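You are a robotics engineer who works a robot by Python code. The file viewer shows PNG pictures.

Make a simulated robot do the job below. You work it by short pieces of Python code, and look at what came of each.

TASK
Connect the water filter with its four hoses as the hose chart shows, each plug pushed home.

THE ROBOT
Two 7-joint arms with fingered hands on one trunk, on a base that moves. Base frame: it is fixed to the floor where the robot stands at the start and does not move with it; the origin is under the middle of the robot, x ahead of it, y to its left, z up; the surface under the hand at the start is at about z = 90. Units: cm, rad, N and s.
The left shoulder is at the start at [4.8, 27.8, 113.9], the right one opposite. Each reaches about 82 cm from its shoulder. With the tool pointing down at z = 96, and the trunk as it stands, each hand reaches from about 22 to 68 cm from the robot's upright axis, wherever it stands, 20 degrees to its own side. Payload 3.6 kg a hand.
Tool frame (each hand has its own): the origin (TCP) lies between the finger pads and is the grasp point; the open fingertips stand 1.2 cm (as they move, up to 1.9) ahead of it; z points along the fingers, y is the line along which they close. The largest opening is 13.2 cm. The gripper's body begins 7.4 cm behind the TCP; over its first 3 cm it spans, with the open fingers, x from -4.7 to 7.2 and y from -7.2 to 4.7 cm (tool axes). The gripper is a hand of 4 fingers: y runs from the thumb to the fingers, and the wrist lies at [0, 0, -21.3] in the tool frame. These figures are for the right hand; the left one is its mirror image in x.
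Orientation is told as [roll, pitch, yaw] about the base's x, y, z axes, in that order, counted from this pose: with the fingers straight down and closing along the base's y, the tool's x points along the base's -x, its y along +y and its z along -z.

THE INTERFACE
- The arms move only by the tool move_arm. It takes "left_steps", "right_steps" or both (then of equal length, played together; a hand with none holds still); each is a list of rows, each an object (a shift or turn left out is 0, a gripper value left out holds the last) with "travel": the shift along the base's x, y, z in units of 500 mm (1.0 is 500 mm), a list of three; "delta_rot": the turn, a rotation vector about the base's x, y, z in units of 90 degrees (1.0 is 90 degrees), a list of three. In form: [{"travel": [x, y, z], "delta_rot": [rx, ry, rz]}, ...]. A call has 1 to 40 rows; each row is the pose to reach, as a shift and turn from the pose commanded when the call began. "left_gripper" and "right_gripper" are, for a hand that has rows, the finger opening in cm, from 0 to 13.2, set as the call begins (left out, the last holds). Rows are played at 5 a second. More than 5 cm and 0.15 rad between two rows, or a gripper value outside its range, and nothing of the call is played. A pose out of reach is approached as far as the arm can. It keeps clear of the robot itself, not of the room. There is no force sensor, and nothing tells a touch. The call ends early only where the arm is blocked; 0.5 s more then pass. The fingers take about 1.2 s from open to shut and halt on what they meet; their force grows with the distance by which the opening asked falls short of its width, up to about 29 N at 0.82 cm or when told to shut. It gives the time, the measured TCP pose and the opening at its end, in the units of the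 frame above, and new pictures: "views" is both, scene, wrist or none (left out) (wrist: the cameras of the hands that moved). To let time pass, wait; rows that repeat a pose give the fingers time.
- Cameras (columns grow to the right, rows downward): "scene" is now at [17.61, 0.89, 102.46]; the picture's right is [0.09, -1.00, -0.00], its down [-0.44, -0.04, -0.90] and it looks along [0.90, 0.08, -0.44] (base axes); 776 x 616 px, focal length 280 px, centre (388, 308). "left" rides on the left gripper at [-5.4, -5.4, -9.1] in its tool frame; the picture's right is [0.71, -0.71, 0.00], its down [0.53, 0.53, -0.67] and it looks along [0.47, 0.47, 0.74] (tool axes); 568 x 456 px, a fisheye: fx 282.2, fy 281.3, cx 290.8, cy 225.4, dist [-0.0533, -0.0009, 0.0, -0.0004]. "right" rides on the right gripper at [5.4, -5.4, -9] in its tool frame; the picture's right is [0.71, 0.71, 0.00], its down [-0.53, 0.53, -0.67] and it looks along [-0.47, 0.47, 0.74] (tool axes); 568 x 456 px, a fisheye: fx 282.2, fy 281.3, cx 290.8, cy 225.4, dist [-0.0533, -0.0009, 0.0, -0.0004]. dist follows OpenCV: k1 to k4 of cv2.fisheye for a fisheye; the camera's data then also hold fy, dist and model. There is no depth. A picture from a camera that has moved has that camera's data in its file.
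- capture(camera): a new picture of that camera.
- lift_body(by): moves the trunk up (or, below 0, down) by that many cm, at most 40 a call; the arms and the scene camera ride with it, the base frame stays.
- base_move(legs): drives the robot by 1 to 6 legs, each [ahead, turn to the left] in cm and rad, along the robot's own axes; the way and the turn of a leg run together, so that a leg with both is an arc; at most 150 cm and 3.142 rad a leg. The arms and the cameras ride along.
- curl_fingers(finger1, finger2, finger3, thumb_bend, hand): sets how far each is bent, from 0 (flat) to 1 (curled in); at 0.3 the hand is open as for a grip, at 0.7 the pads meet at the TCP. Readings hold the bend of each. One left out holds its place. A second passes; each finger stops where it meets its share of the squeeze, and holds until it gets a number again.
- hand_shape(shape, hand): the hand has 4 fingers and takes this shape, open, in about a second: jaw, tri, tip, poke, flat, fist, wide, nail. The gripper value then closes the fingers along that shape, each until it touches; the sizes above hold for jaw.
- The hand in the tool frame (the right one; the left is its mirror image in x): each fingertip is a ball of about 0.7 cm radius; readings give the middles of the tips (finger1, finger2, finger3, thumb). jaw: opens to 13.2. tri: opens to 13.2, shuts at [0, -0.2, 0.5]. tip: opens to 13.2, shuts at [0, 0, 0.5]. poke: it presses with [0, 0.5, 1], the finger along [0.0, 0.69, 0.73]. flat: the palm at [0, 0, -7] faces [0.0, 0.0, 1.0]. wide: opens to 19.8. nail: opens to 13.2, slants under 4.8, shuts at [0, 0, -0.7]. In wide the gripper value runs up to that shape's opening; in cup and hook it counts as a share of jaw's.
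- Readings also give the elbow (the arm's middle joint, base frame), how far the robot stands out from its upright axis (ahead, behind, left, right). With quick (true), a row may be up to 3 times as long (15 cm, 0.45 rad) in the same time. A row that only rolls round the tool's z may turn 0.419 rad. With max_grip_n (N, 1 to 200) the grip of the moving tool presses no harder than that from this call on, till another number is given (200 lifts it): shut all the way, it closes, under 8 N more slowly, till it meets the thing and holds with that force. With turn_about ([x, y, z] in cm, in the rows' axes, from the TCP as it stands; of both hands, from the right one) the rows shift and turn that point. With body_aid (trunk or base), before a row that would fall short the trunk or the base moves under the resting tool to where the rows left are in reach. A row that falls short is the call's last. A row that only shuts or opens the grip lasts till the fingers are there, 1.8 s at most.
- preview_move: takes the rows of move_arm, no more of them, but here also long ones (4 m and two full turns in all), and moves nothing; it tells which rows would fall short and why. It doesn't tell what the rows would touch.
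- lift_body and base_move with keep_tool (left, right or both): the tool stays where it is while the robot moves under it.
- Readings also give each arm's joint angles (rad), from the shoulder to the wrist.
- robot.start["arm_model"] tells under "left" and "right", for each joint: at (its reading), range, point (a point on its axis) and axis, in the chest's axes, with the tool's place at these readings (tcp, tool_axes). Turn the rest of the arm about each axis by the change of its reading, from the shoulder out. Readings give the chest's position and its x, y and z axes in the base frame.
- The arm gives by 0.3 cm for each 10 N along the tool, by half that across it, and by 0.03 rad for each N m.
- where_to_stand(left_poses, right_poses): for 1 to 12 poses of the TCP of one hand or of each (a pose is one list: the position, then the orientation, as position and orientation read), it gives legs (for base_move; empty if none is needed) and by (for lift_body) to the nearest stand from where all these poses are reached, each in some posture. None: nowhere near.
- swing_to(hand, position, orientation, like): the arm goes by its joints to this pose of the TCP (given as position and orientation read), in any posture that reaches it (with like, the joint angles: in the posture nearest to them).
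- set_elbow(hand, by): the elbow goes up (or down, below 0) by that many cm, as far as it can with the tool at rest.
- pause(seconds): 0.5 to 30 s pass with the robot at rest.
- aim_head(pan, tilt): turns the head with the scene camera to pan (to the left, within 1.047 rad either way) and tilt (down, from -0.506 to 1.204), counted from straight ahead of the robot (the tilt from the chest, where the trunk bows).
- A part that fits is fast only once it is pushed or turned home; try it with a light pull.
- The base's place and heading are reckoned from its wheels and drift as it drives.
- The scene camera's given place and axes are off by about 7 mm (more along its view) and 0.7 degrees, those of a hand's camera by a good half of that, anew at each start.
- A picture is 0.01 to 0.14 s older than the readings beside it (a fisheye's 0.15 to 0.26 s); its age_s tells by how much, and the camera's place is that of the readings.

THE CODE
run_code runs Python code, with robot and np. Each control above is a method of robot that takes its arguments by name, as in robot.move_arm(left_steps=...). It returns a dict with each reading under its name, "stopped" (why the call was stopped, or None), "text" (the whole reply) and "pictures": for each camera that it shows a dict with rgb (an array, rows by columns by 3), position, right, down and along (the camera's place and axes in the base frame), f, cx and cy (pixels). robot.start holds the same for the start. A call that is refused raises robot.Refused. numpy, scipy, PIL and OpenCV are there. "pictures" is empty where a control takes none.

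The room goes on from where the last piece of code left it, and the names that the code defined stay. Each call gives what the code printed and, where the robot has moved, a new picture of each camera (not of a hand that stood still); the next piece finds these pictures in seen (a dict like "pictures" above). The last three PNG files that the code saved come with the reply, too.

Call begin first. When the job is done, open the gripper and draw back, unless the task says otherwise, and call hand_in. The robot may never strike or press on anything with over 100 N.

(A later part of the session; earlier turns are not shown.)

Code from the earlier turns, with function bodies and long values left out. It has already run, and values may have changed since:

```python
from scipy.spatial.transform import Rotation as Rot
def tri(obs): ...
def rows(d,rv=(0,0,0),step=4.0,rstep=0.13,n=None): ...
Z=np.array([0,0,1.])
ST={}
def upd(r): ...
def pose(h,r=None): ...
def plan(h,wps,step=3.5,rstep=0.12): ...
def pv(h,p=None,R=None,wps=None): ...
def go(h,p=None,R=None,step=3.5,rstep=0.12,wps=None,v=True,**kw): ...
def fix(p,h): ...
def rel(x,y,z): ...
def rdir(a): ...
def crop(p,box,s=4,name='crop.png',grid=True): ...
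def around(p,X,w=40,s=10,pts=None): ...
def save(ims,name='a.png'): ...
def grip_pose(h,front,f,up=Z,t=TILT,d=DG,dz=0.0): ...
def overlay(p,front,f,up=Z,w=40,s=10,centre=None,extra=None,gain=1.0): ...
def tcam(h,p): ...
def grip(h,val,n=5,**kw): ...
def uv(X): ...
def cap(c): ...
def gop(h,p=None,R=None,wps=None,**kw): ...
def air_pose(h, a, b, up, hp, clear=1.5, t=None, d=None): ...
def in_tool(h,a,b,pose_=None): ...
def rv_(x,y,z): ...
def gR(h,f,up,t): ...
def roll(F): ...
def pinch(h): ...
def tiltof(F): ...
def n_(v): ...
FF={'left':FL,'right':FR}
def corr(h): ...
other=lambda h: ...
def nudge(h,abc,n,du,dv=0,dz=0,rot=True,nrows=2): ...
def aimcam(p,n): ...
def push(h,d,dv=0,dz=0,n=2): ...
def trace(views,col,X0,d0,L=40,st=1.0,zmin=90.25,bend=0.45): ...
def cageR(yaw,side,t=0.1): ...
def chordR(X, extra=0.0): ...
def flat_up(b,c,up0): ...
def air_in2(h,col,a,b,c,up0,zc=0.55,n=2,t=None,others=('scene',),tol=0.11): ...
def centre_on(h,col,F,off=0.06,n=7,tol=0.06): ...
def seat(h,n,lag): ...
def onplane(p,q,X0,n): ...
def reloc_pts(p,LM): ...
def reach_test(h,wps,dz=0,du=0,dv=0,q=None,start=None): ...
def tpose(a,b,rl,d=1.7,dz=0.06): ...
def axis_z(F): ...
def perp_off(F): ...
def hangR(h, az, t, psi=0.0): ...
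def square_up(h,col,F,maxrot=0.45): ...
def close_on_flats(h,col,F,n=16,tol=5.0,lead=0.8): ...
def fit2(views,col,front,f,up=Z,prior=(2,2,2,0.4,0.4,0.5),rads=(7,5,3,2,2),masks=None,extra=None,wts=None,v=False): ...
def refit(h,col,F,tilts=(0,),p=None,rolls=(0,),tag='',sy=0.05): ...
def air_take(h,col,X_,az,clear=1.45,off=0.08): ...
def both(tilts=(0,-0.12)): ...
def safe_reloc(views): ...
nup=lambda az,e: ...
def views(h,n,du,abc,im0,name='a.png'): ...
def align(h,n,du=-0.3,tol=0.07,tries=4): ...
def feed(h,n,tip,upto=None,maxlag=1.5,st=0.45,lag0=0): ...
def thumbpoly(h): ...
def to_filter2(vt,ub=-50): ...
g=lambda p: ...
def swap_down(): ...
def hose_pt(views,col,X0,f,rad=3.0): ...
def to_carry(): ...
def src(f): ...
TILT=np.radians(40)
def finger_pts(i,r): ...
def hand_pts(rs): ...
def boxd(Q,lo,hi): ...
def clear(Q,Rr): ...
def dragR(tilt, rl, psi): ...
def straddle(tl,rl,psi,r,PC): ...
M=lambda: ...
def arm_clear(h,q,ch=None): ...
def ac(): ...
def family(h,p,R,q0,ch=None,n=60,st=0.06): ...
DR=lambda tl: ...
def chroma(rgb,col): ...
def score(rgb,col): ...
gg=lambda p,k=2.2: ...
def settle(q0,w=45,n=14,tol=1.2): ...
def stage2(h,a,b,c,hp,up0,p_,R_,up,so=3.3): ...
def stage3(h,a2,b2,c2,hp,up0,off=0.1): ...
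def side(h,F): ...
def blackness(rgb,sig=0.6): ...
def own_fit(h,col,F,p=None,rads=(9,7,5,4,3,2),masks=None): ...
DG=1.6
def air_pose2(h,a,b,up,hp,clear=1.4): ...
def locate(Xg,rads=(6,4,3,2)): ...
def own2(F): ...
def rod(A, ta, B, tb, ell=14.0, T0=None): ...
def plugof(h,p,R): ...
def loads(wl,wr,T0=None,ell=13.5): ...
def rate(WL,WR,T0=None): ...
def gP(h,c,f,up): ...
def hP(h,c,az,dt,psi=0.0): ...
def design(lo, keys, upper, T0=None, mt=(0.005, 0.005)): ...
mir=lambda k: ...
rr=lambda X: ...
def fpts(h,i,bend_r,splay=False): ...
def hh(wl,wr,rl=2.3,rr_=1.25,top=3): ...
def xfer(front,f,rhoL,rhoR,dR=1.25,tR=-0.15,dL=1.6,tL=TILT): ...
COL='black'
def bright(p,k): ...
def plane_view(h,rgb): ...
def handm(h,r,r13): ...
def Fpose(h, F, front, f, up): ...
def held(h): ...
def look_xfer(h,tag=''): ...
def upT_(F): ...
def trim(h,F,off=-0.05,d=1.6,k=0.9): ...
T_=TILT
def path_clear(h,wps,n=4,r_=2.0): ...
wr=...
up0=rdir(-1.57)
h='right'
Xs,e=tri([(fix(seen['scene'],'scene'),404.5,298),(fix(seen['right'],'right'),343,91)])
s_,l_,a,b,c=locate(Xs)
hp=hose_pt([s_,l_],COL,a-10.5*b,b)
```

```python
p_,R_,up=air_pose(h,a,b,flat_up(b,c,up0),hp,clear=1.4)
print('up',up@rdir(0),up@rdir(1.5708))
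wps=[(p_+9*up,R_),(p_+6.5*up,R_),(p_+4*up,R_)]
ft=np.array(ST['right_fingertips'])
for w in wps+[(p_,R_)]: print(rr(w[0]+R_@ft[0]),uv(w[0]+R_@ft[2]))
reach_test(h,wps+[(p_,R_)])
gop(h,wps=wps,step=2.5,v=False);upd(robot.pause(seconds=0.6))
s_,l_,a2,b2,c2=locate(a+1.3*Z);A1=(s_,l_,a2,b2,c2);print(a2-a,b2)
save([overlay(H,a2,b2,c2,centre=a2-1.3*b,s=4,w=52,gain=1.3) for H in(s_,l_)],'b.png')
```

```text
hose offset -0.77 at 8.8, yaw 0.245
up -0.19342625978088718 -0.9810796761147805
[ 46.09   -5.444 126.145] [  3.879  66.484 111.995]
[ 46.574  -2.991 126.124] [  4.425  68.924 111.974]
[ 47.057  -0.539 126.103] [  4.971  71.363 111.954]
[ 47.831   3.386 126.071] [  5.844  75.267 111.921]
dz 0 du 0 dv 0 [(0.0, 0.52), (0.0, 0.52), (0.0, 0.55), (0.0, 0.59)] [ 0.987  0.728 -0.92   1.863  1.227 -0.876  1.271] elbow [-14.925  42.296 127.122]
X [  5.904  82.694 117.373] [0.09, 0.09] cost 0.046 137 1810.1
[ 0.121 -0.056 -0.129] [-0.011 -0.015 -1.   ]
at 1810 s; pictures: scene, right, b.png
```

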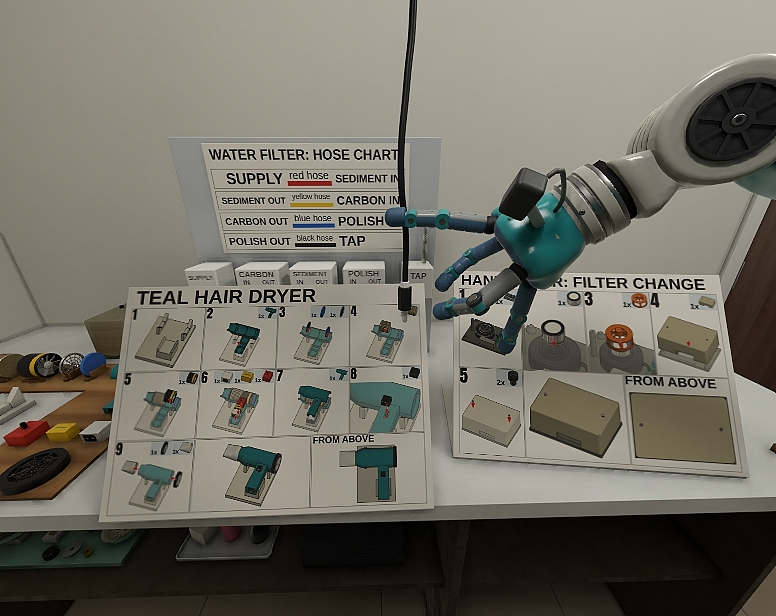

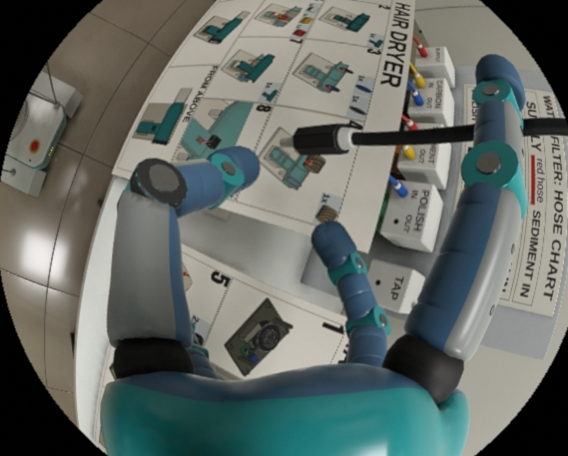

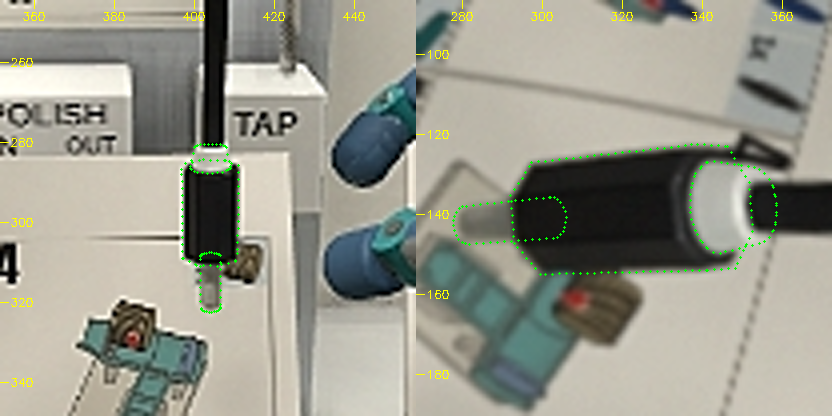

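```python
am=a2;bm=n_(b+b2);hpm=hp+(a2-a)
p_,R_,up=air_pose(h,am,bm,flat_up(bm,c2,up0),hpm,clear=1.3)
gop(h,wps=[(p_+2.5*up,R_),(p_+1.2*up,R_),(p_+0.4*up,R_),(p_+0.0*up,R_)],step=1.4,v=False);upd(robot.pause(seconds=0.8))
t,R=pose(h);F=(R.T@(am-t),R.T@bm,R.T@c2)
F=own2(F);i1=own_fit.im
upd(robot.pause(seconds=0.5));F=own2(F)
save([i1,own_fit.im,side('right',F)])
```

```text
hose offset -0.79 at 8.8, yaw 0.237
blob [275.3 204.6] off 0.14 cost 0.212 n 112 roll -1.4 right front [-1.304 -0.15   1.701] d 1.74 axis at pinch [0.012 0.325 0.663] tilt 38.3 yaw -15.8
blob [275.5 204.5] off 0.14 cost 0.222 n 112 roll -9.5 right front [-1.317 -0.142  1.725] d 1.76 axis at pinch [0.011 0.345 0.673] tilt 38.4 yaw -16.0
at 1813 s; pictures: scene, right, a.png
```

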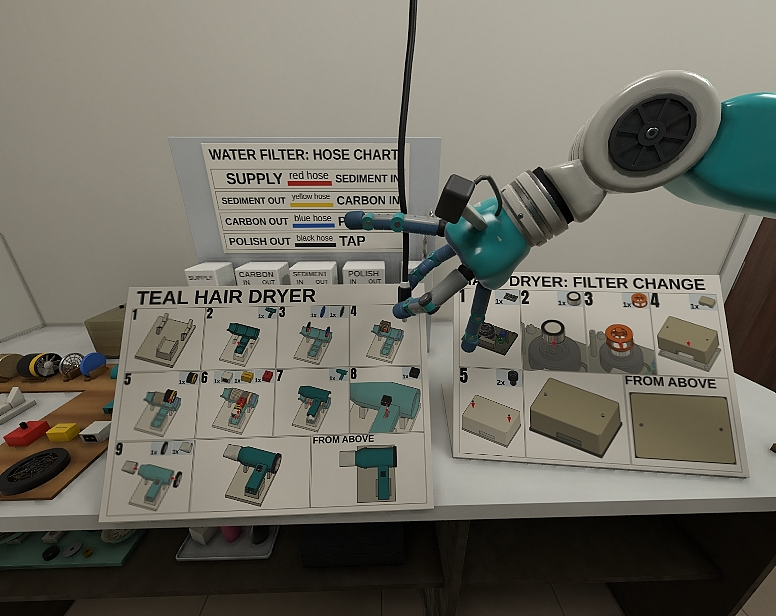

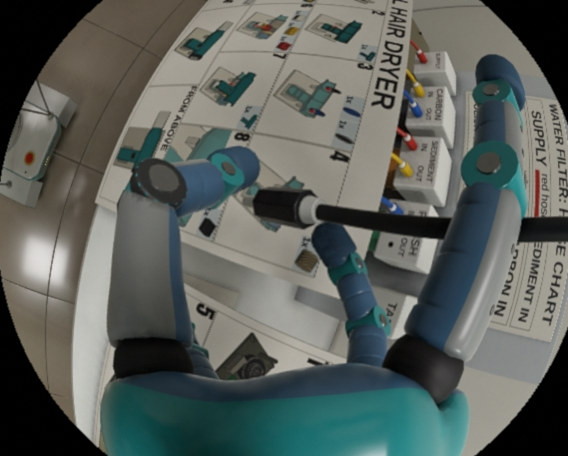

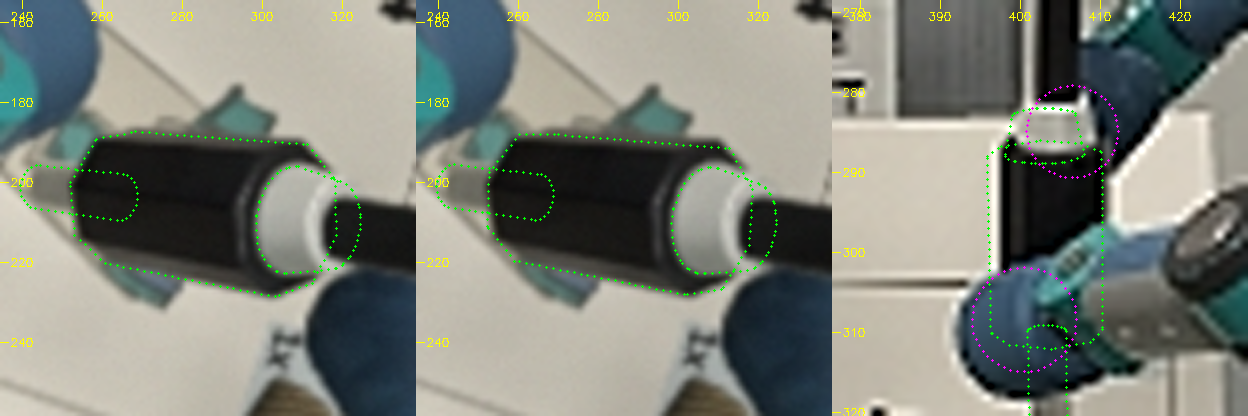

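```python
t,R=pose(h);Fp=(R.T@(am-t),R.T@bm,R.T@c2)
def rep(n,F): print(n,'off %.2f cost %.3f n %d roll %.1f'%(perp_off(F),fit2.cost,len(fit2.ob),roll(F)),end=' ');in_tool(h,F[0],F[1],(np.zeros(3),np.eye(3)))
rep('pred',Fp)
s_,l_=cap('scene'),cap(h);ims=[]
for cool in (0.0,0.5,0.9):
    COOL=cool
    F1=own_fit(h,COL,Fp,p=l_,rads=(4,3,2,2));rep('own %.1f'%cool,F1);ims.append(own_fit.im)
    o=fit2([s_,l_],COL,am,bm,c2,rads=(4,3,2,2),wts=[0.6,1]);F2=(R.T@(o[0]-t),R.T@o[1],R.T@o[2]);rep('two %.1f'%cool,F2)
COOL=0.0
save(ims);save([overlay(tcam(h,l_),*Fp,centre=np.array([0,0.1,0.5]),s=4,w=52,gain=1.3),side(h,Fp),side(h,F2)],'b.png')
```

```text
pred off -0.02 cost 0.222 n 112 roll 0.1 right front [-1.141 -0.334  1.429] d 1.51 axis at pinch [-0.013  0.02   0.491] tilt 39.7 yaw -13.6
own 0.0 off 0.11 cost 0.162 n 113 roll 1.3 right front [-1.236 -0.191  1.627] d 1.66 axis at pinch [0.013 0.249 0.626] tilt 38.7 yaw -15.4
two 0.0 off 0.23 cost 0.193 n 130 roll 1.5 right front [-1.222 -0.339  1.776] d 1.78 axis at pinch [0.119 0.127 0.703] tilt 38.7 yaw -15.2
own 0.5 off 0.11 cost 0.190 n 113 roll 1.8 right front [-1.232 -0.191  1.624] d 1.66 axis at pinch [0.013 0.246 0.624] tilt 38.8 yaw -15.3
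two 0.5 off 0.23 cost 0.216 n 133 roll 2.2 right front [-1.223 -0.338  1.78 ] d 1.78 axis at pinch [0.119 0.13  0.705] tilt 38.7 yaw -15.2
own 0.9 off 0.08 cost 0.119 n 113 roll 2.3 right front [-1.194 -0.216  1.565] d 1.60 axis at pinch [0.01  0.196 0.596] tilt 38.8 yaw -14.9
two 0.9 off 0.21 cost 0.158 n 138 roll 2.5 right front [-1.178 -0.365  1.716] d 1.72 axis at pinch [0.115 0.074 0.674] tilt 38.8 yaw -14.8
at 1813 s; pictures: a.png, b.png
```

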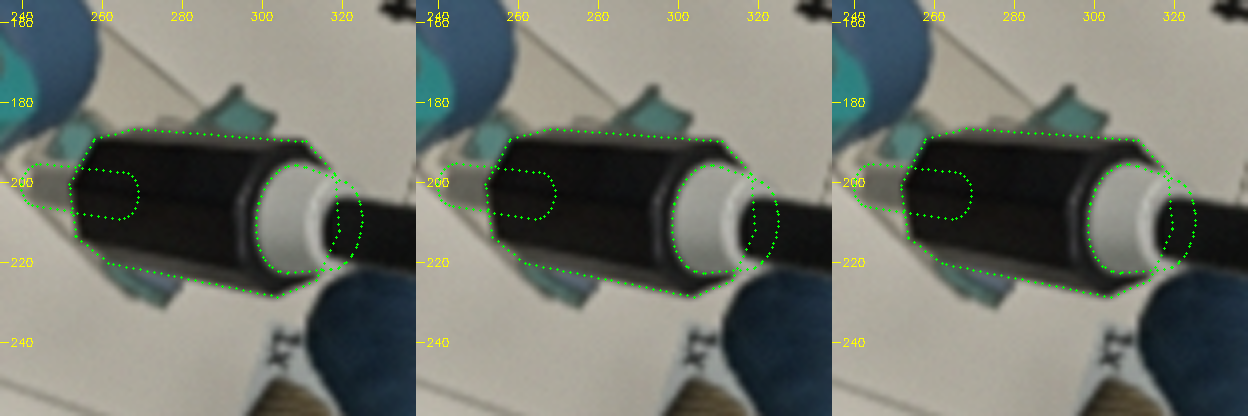

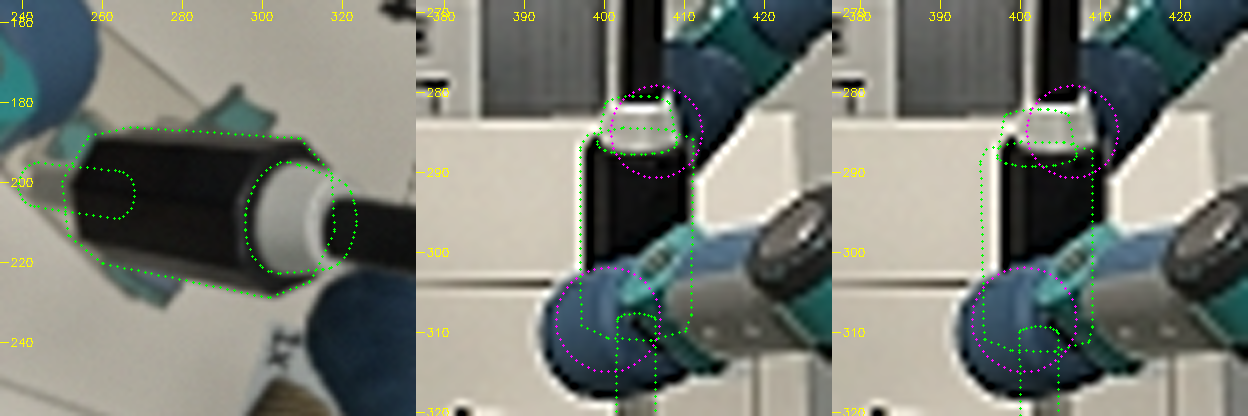

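```python
COOL=0.9
def own_n(h,F,p=None,sy=0.05,y0=0.1,rads=(4,3,2,2)):
    p=cap(h) if p is None else p
    def ex(a,b,c):
        d=(a-np.array([0,0.1,0.5]))@b;return [((a-d*b)[1]-y0)/sy]*12
    F=fit2([tcam(h,p)],COL,*F,rads=rads,prior=(0.5,0.5,0.5,0.05,0.05,0.3),extra=ex);own_n.im=overlay(tcam(h,p),*F,centre=np.array([0,0.1,0.5]),s=4,w=52,gain=1.3)
    print('off %.2f cost %.3f n %d roll %.1f'%(perp_off(F),fit2.cost,len(fit2.ob),roll(F)),end=' ');in_tool(h,F[0],F[1],(np.zeros(3),np.eye(3)));return F
F=own_n(h,F1)
t,R=pose(h);upd(robot.move_arm(right_steps=rows(R@(upT_(F)*0.085),n=1)));upd(robot.pause(seconds=0.6))
F=own_n(h,F);i1=own_n.im
print('moved',(pose(h)[0]-t)@(R@upT_(F)))
save([i1,side(h,F)])
```

```text
off 0.03 cost 0.165 n 112 roll -0.4 right front [-1.113 -0.263  1.446] d 1.48 axis at pinch [0.001 0.099 0.541] tilt 39.1 yaw -14.2
off -0.11 cost 0.212 n 115 roll -5.4 right front [-1.186 -0.242  1.33 ] d 1.46 axis at pinch [-0.086  0.1    0.433] tilt 39.2 yaw -13.5
moved 0.17261581174155524
at 1814 s; pictures: scene, a.png
```

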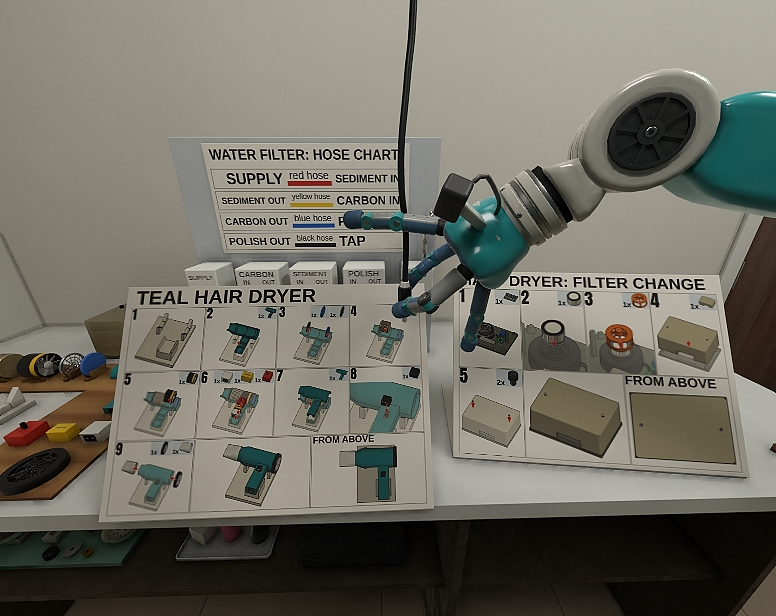

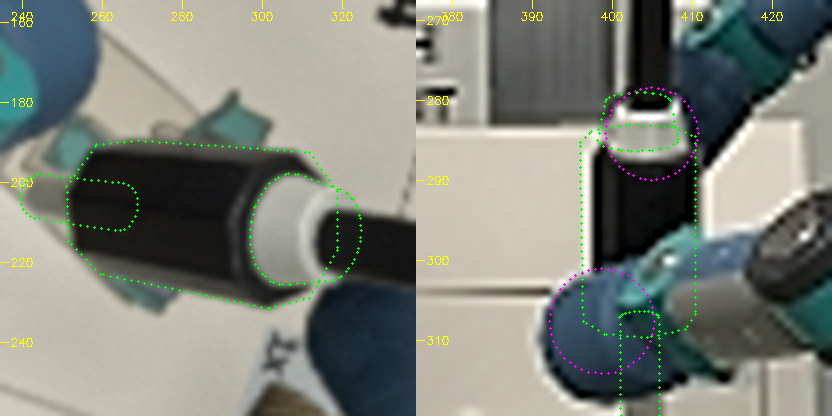

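```python
grip('right',0.5,7,max_grip_n=5)
COOL=0.5
b0=n_([-np.cos(0.68),-0.1,np.sin(0.68)]);F1=(np.array([0,0.1,0.5])-0.08*n_([np.sin(0.68),0,np.cos(0.68)])+1.5*b0,b0,F[2])
FF['right']=refit('right',COL,F1);ir=refit.im
save([ir,crop(gg(refit.p,1.6),(235,150,339,254),4,None),side('right',FF['right'])])
```

```text
grip 0.5 bend [0.23, 0.67, 0.22, 0.66] f2 [0.   1.38 0.47] th [ 0.01 -1.23  0.55] dist 2.61 f1 [ 8.01 -0.03  0.19] f3 [-7.94 -0.03  0.21] open 1.48
 n 74 cost 0.187 roll -5.9 off -0.28 right front [-1.211 -0.058  1.175] d 1.35 axis at pinch [-0.202  0.151  0.302] tilt 40.8 yaw -8.9
at 1817 s; pictures: scene, right, a.png
```

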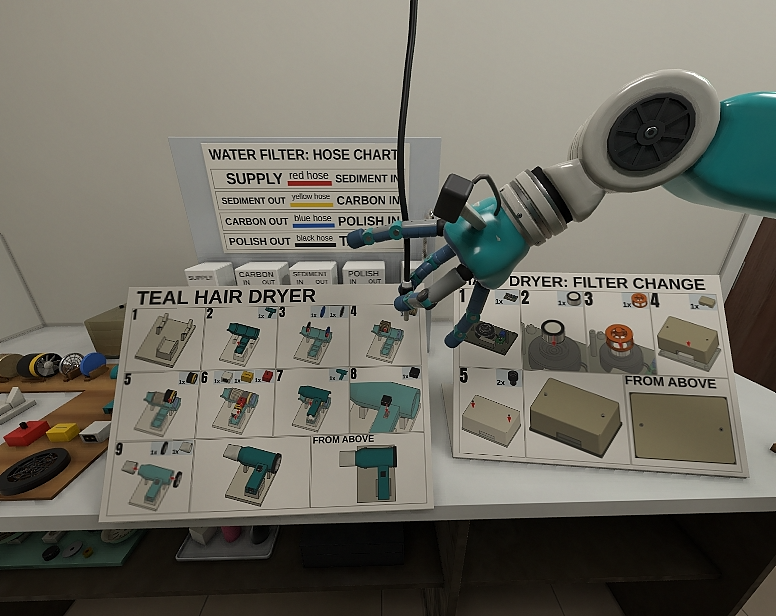

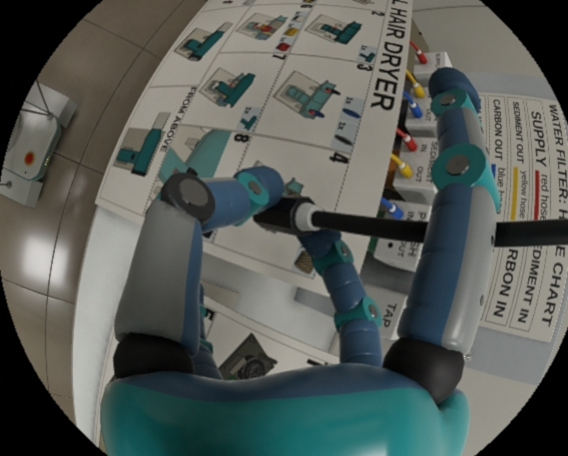

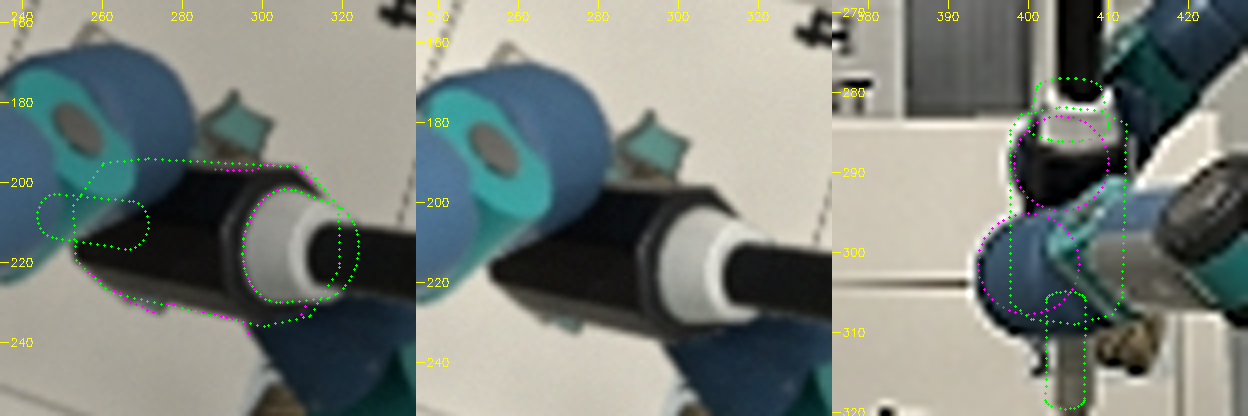

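```python
t,R=pose(h);uT=upT_(F)
grip('right',2.6,5)
upd(robot.move_arm(right_steps=rows(R@(-uT*0.14-0.1*F[1]*1.0+np.array([0,-0.05,0])),n=2)));upd(robot.pause(seconds=1.0))
print('moved',(pose(h)[0]-t)@(R@uT),(pose(h)[0]-t)@(R@F[1]),(pose(h)[0]-t)@R[:,1])
COOL=0.9
for i in range(3):
    F=own_n(h,F,rads=(6,4,3,2,2),sy=0.1);upd(robot.pause(seconds=0.5))
save([own_n.im,side(h,F)])
```

```text
grip 2.6 bend [0.06, 0.62, 0.06, 0.61] f2 [0.01 1.97 0.42] th [ 0.01 -1.97  0.52] dist 3.94 f1 [ 9.59  0.   -0.92] f3 [-9.59  0.05 -0.91] open 2.75
moved -0.10572170901984042 0.10251555831960739 -0.027569970743206607
off -0.06 cost 0.131 n 111 roll -17.1 right front [-1.078 -0.237  1.293] d 1.35 axis at pinch [-0.064  0.112  0.469] tilt 39.1 yaw -15.0
off -0.06 cost 0.145 n 109 roll -15.7 right front [-1.074 -0.241  1.294] d 1.35 axis at pinch [-0.062  0.112  0.472] tilt 39.1 yaw -15.2
off -0.05 cost 0.142 n 109 roll -15.5 right front [-1.071 -0.239  1.313] d 1.36 axis at pinch [-0.055  0.118  0.484] tilt 39.2 yaw -15.2
at 1824 s; pictures: scene, right, a.png
```

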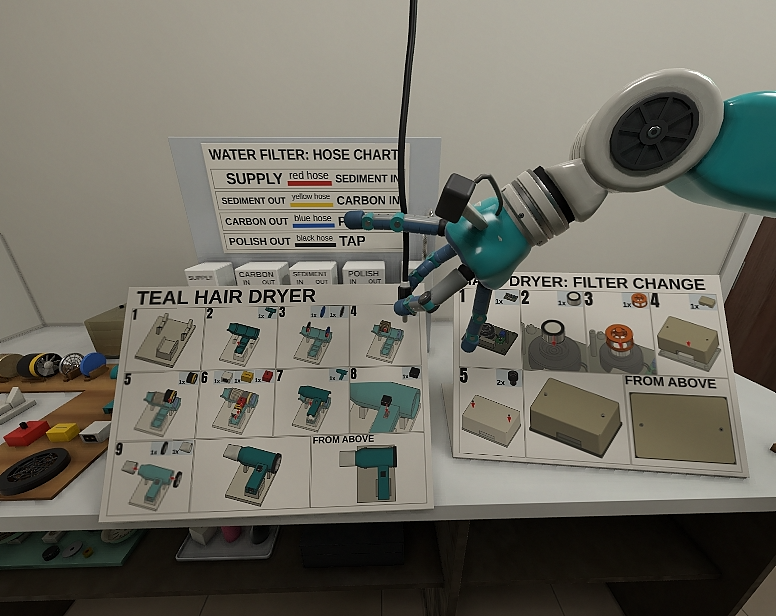

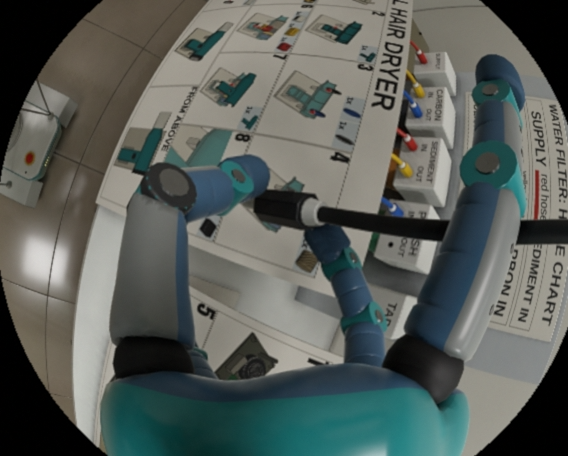

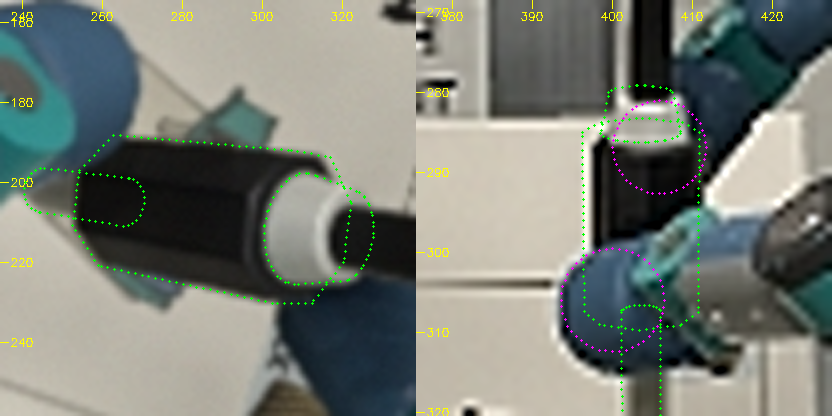

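```python
t,R=pose(h);uT=upT_(F)
upd(robot.move_arm(right_steps=rows(R@(-uT*0.1-0.25*F[1]),n=2)));upd(robot.pause(seconds=1.0))
print('moved',(pose(h)[0]-t)@(R@uT),(pose(h)[0]-t)@(R@F[1]),(pose(h)[0]-t)@R[:,1])
for i in range(2):
    F=own_n(h,F,rads=(6,4,3,2,2),sy=0.1);upd(robot.pause(seconds=0.5))
save([own_n.im,side(h,F)])
```

```text
moved 0.002497774145618824 -0.31884976013035726 0.035091712139706605
off 0.09 cost 0.114 n 97 roll -15.0 right front [-1.236 -0.36   1.617] d 1.70 axis at pinch [0.032 0.103 0.585] tilt 39.1 yaw -15.8
off 0.08 cost 0.098 n 95 roll -14.8 right front [-1.236 -0.361  1.611] d 1.70 axis at pinch [0.03  0.103 0.583] tilt 39.1 yaw -15.9
at 1827 s; pictures: scene, right, a.png
```

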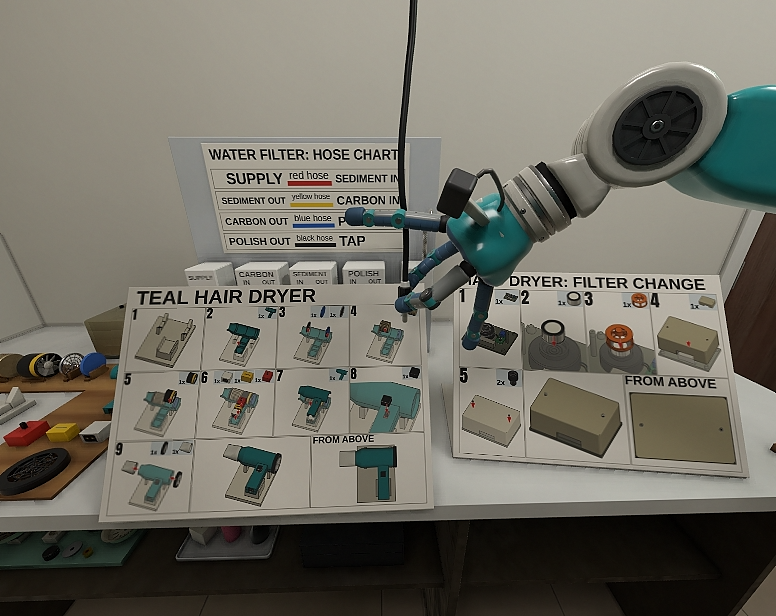

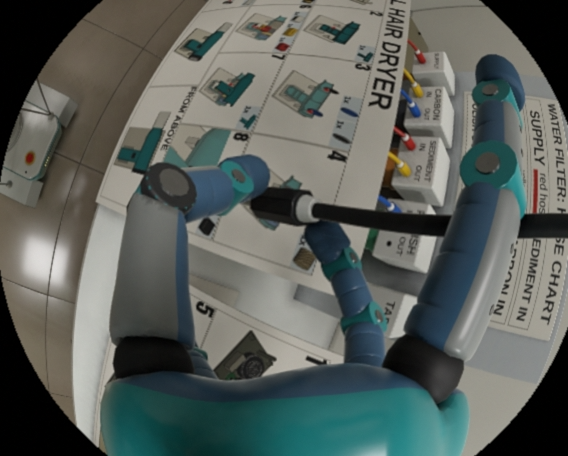

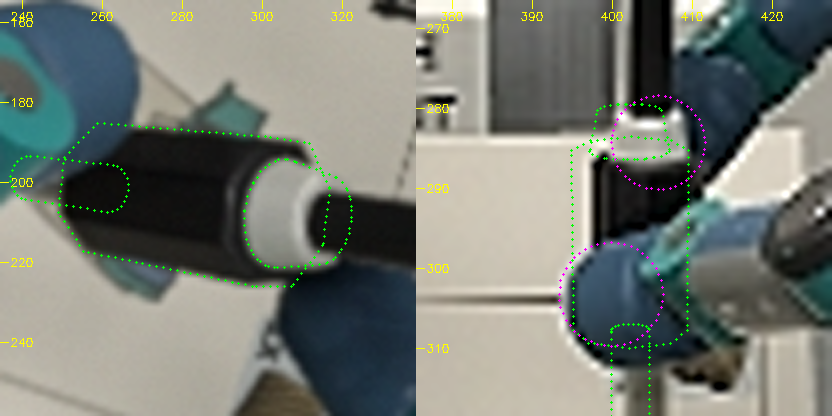

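```python
grip('right',0.5,7,max_grip_n=5)
COOL=0.5
b0=n_([-np.cos(0.68),-0.14,np.sin(0.68)]);F1=(np.array([0,0.1,0.5])-0.05*n_([np.sin(0.68),0,np.cos(0.68)])+1.6*b0,b0,F[2])
FF['right']=refit('right',COL,F1);ir=refit.im
save([ir,crop(gg(refit.p,1.6),(235,150,339,254),4,None),side('right',FF['right'])])
```

```text
grip 0.5 bend [0.23, 0.67, 0.2, 0.66] f2 [0.03 1.2  0.65] th [-0.01 -1.36  0.59] dist 2.56 f1 [ 7.97 -0.04  0.26] f3 [-8.26  0.05  0.08] open 1.01
 n 52 cost 0.079 roll -11.4 off 0.23 right front [-1.283 -0.414  1.813] d 1.87 axis at pinch [0.131 0.053 0.686] tilt 38.6 yaw -14.5
at 1830 s; pictures: scene, right, a.png
```

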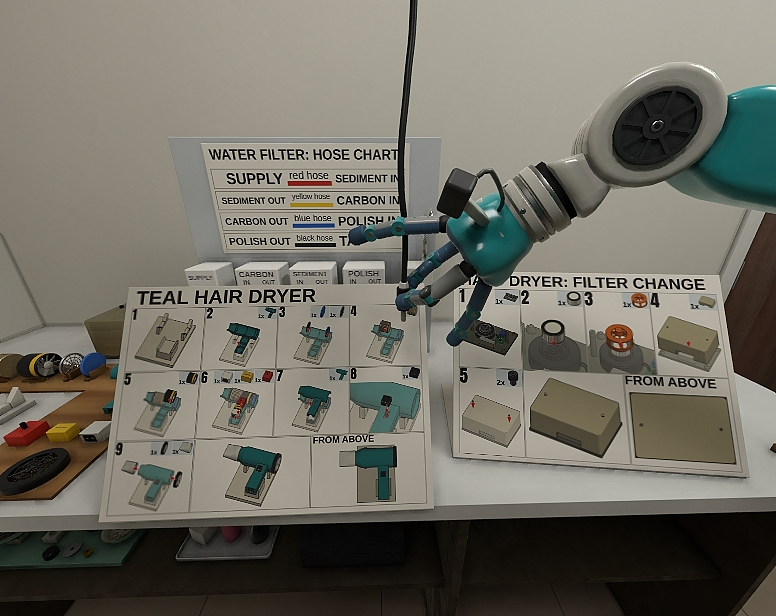

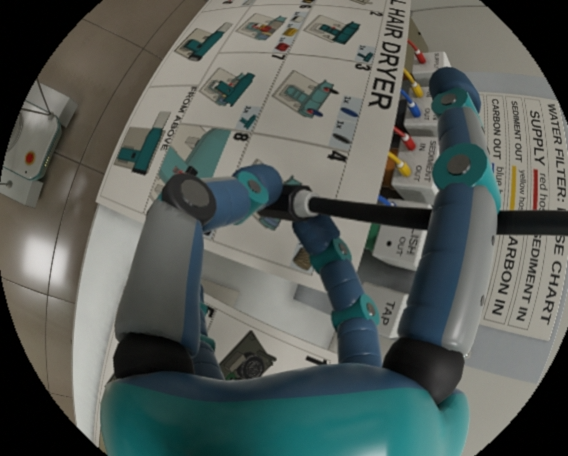

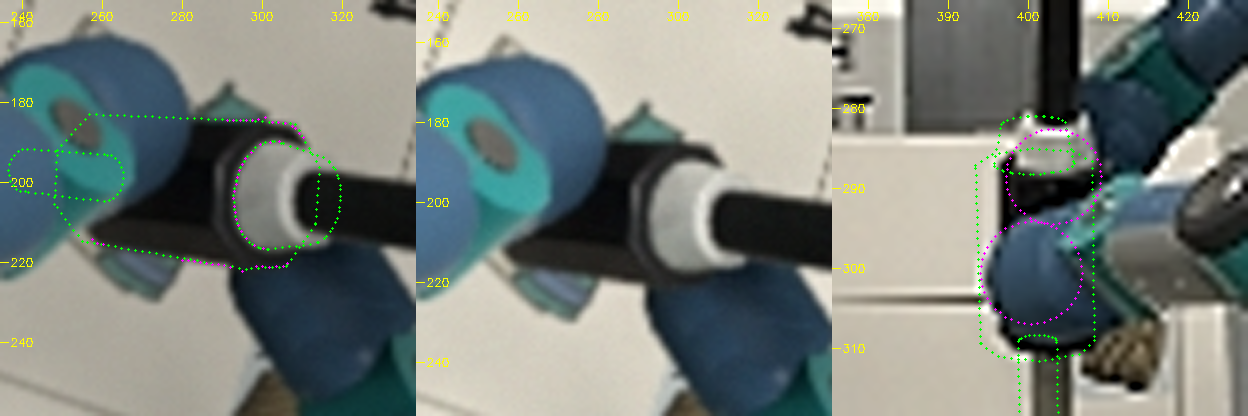

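```python
grip('right',2.3,5);upd(robot.pause(seconds=1.0))
COOL=0.9
def servo(h,F,off=-0.03,d=1.58,n=6,tol=0.025,k=0.9):
    for i in range(n+1):
        F=own_n(h,F,rads=(6,4,3,2,2),sy=0.1)
        eo=perp_off(F)-off;ed=(F[0]-np.array([0,0.1,0.5]))@F[1]-d
        if fit2.cost>0.3: print('bad fit');break
        if (abs(eo)<tol and abs(ed)<0.12) or i==n: break
        upd(robot.move_arm(**{h+'_steps':rows(pose(h)[1]@(upT_(F)*np.clip(eo,-0.2,0.2)*k+F[1]*np.clip(ed,-0.3,0.3)*0.8),n=1)}));upd(robot.pause(seconds=0.8))
    return F
F=servo(h,F)
save([own_n.im,side(h,F)])
```

```text
grip 2.3 bend [0.05, 0.63, 0.06, 0.63] f2 [0.04 1.98 0.52] th [ 0.   -1.7   0.57] dist 3.68 f1 [ 9.57 -0.01 -0.88] f3 [-9.46 -0.03 -0.86] open 2.37
off 0.10 cost 0.105 n 91 roll -11.4 right front [-1.202 -0.353  1.631] d 1.68 axis at pinch [0.044 0.102 0.598] tilt 39.7 yaw -15.7
off -0.03 cost 0.167 n 97 roll -13.4 right front [-1.208 -0.316  1.434] d 1.56 axis at pinch [-0.044  0.1    0.49 ] tilt 39.0 yaw -15.5
at 1838 s; pictures: scene, right, a.png
```

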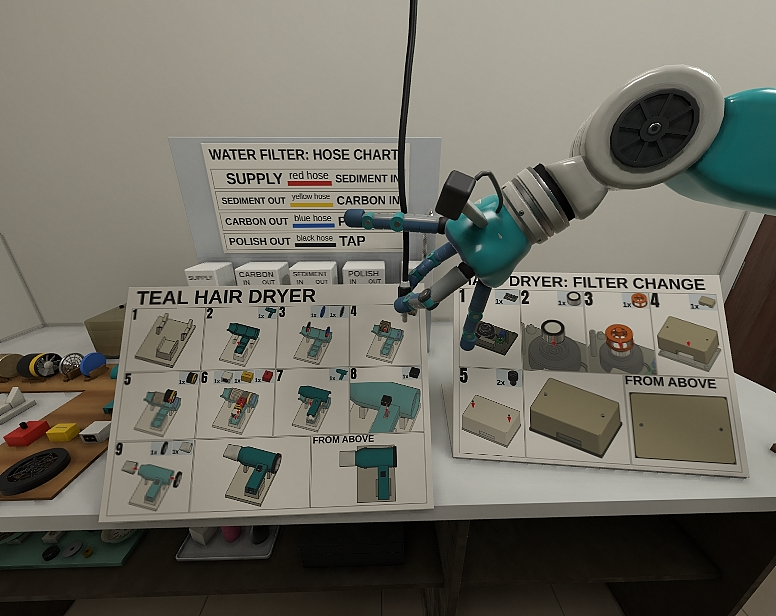

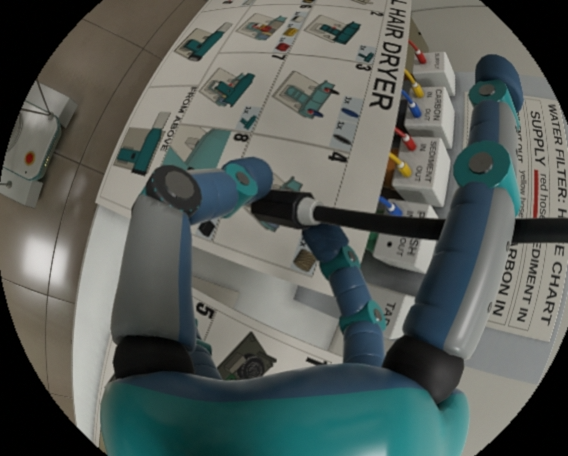

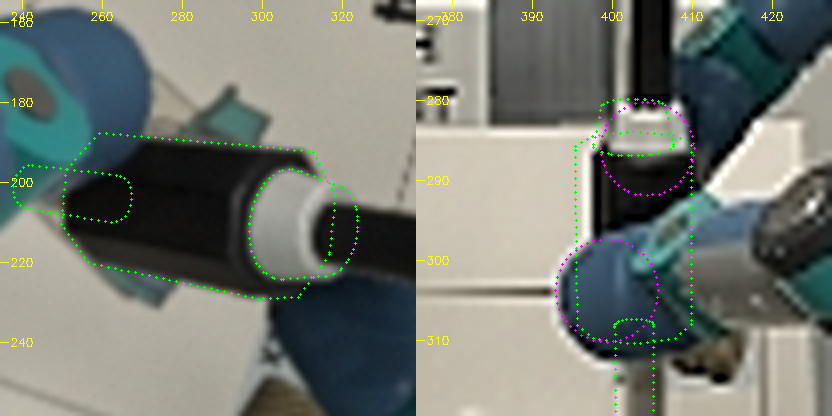

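```python
grip('right',0.5,7,max_grip_n=5)
COOL=0.5
b0=n_([-np.cos(0.68),-0.2,np.sin(0.68)]);F1=(np.array([0,0.1,0.5])-0.05*n_([np.sin(0.68),0,np.cos(0.68)])+1.6*b0,b0,F[2])
FF['right']=refit('right',COL,F1);ir=refit.im
save([ir,crop(gg(refit.p,1.6),(235,150,339,254),4,None),side('right',FF['right'])])
```

```text
grip 0.5 bend [0.23, 0.67, 0.15, 0.66] f2 [-0.05  1.3   0.48] th [-0.01 -1.25  0.5 ] dist 2.55 f1 [ 8.05 -0.05  0.23] f3 [-8.64  0.   -0.21] open 1.17
 n 74 cost 0.099 roll -6.3 off 0.03 right front [-1.33  -0.267  1.623] d 1.76 axis at pinch [-0.004  0.132  0.544] tilt 39.1 yaw -13.1
at 1840 s; pictures: scene, right, a.png
```

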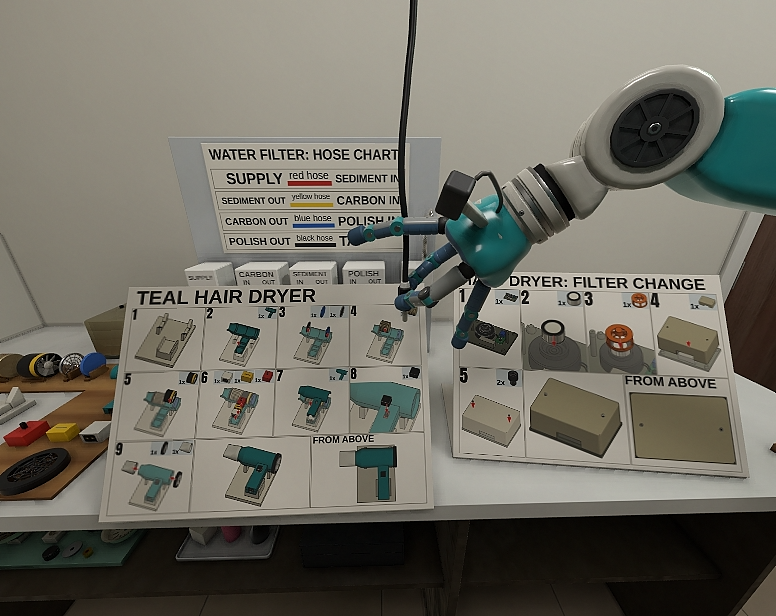

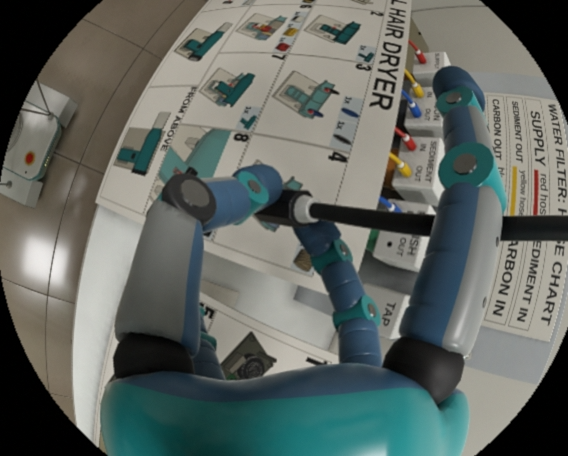

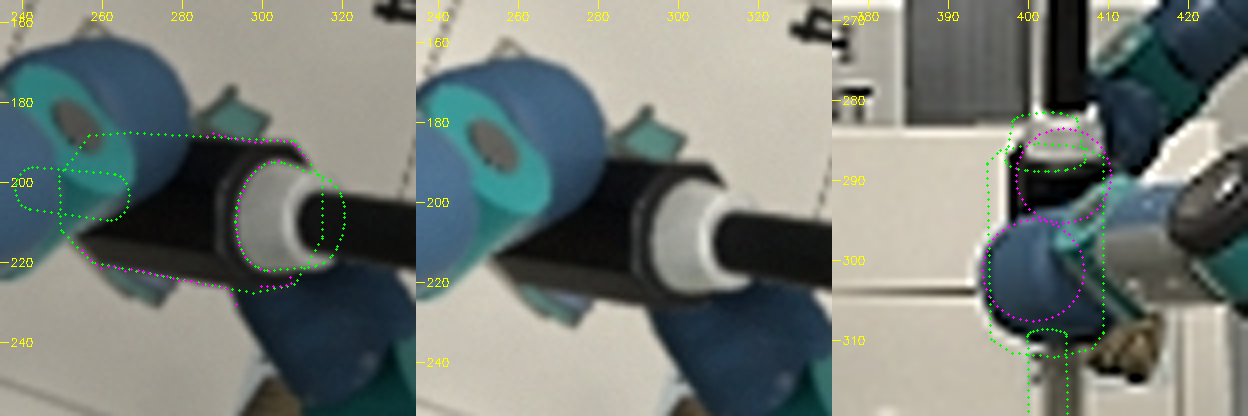

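```python
grip('right',2.3,5);upd(robot.pause(seconds=1.0))
COOL=0.9
F=servo(h,F,off=-0.065,d=1.5,tol=0.02);i0=own_n.im
grip('right',0.5,7,max_grip_n=5)
COOL=0.5
FF['right']=refit('right',COL,FF['right']);ir=refit.im
FF['left']=refit('left',COL,FF['left'])
save([i0,ir,refit.im])
```

```text
grip 2.3 bend [0.08, 0.63, 0.06, 0.63] f2 [0.04 1.88 0.54] th [-0.06 -1.91  0.49] dist 3.79 f1 [ 9.28 -0.02 -0.56] f3 [-9.53  0.   -0.83] open 2.45
off -0.03 cost 0.146 n 105 roll -11.3 right front [-1.216 -0.321  1.452] d 1.57 axis at pinch [-0.04   0.104  0.497] tilt 39.1 yaw -15.7
off -0.05 cost 0.181 n 110 roll -15.2 right front [-1.071 -0.238  1.314] d 1.36 axis at pinch [-0.054  0.107  0.478] tilt 39.4 yaw -14.7
grip 0.5 bend [0.19, 0.66, 0.21, 0.67] f2 [0.03 1.26 0.61] th [-0.05 -1.23  0.42] dist 2.50 f1 [ 8.3   0.11 -0.02] f3 [-8.24 -0.03 -0.02] open 1.05
 n 76 cost 0.137 roll -6.8 off 0.06 right front [-1.177 -0.211  1.541] d 1.58 axis at pinch [0.014 0.134 0.565] tilt 39.3 yaw -12.6
 n 53 cost 0.072 roll -21.0 off 0.03 left front [ 1.296 -0.052  1.732] d 1.79 axis at pinch [-0.011  0.114  0.527] tilt 42.7 yaw -5.3
at 1847 s; pictures: scene, a.png
```

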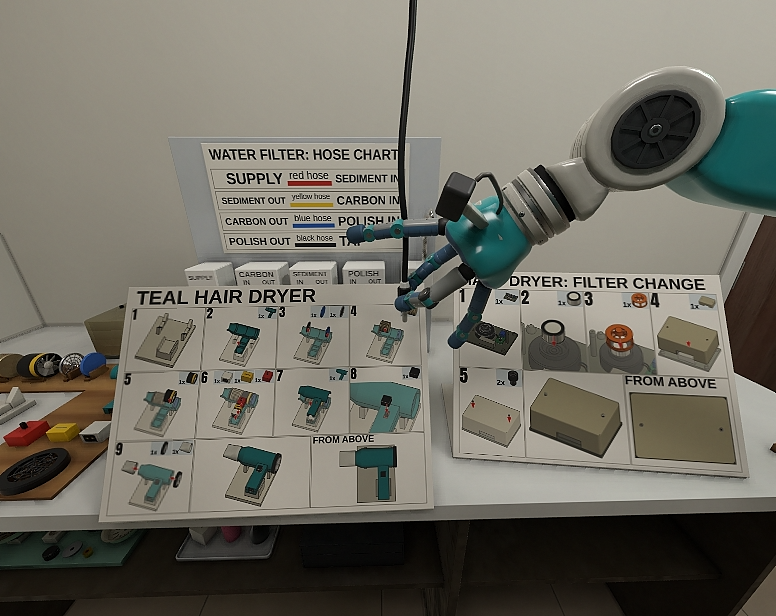

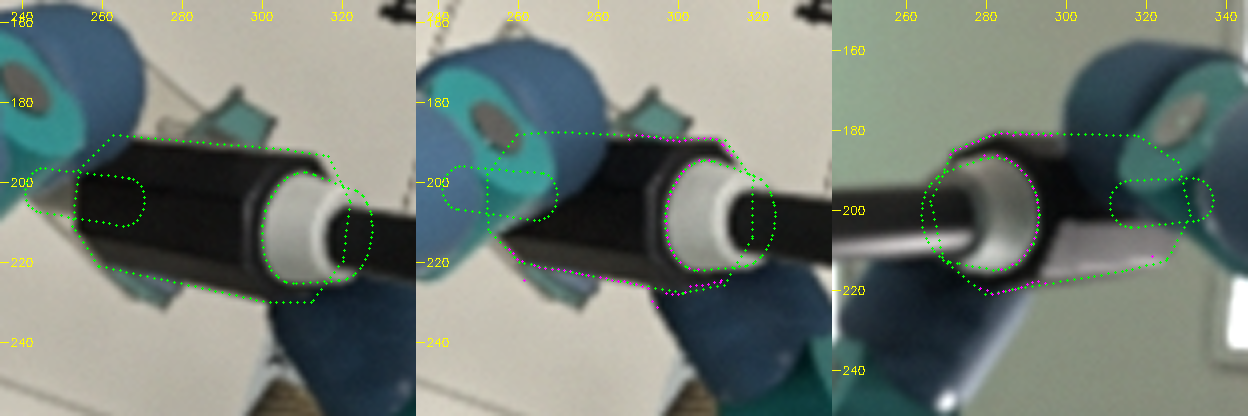

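```python
grip('right',2.3,4);upd(robot.pause(seconds=0.6))
COOL=0.9
F=servo(h,F,off=-0.10,d=1.42,tol=0.02);i0=own_n.im
grip('right',0.5,7,max_grip_n=5)
COOL=0.5
FF['right']=refit('right',COL,FF['right']);ir=refit.im
save([i0,ir])
```

```text
grip 2.3 bend [0.1, 0.63, 0.05, 0.63] f2 [0.02 1.9  0.54] th [ 0.01 -1.86  0.5 ] dist 3.76 f1 [ 9.14 -0.03 -0.53] f3 [-9.57 -0.01 -0.94] open 2.44
off -0.04 cost 0.143 n 102 roll -9.0 right front [-1.112 -0.285  1.35 ] d 1.42 axis at pinch [-0.051  0.105  0.484] tilt 39.2 yaw -15.9
off -0.14 cost 0.153 n 112 roll -7.9 right front [-1.156 -0.261  1.263] d 1.40 axis at pinch [-0.113  0.108  0.408] tilt 39.4 yaw -15.3
off -0.16 cost 0.166 n 109 roll -15.3 right front [-1.144 -0.235  1.23 ] d 1.36 axis at pinch [-0.123  0.106  0.393] tilt 39.4 yaw -14.5
off -0.04 cost 0.142 n 100 roll -14.9 right front [-1.172 -0.286  1.404] d 1.50 axis at pinch [-0.048  0.1    0.483] tilt 39.3 yaw -14.9
off -0.15 cost 0.181 n 104 roll -13.9 right front [-1.163 -0.245  1.26 ] d 1.40 axis at pinch [-0.113  0.108  0.405] tilt 39.2 yaw -14.6
off -0.03 cost 0.141 n 100 roll -14.2 right front [-1.117 -0.28   1.374] d 1.44 axis at pinch [-0.039  0.099  0.495] tilt 39.2 yaw -15.2
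off -0.14 cost 0.160 n 105 roll -14.1 right front [-1.109 -0.238  1.226] d 1.34 axis at pinch [-0.108  0.104  0.411] tilt 39.2 yaw -14.8
grip 0.5 bend [0.17, 0.67, 0.15, 0.66] f2 [0.02 1.24 0.52] th [-0.01 -1.28  0.47] dist 2.52 f1 [ 8.36 -0.02 -0.04] f3 [-8.64  0.02 -0.02] open 1.38
 n 79 cost 0.136 roll -10.2 off -0.15 right front [-1.197 -0.239  1.306] d 1.45 axis at pinch [-0.108  0.065  0.393] tilt 40.0 yaw -12.1
at 1859 s; pictures: scene, right, a.png
```

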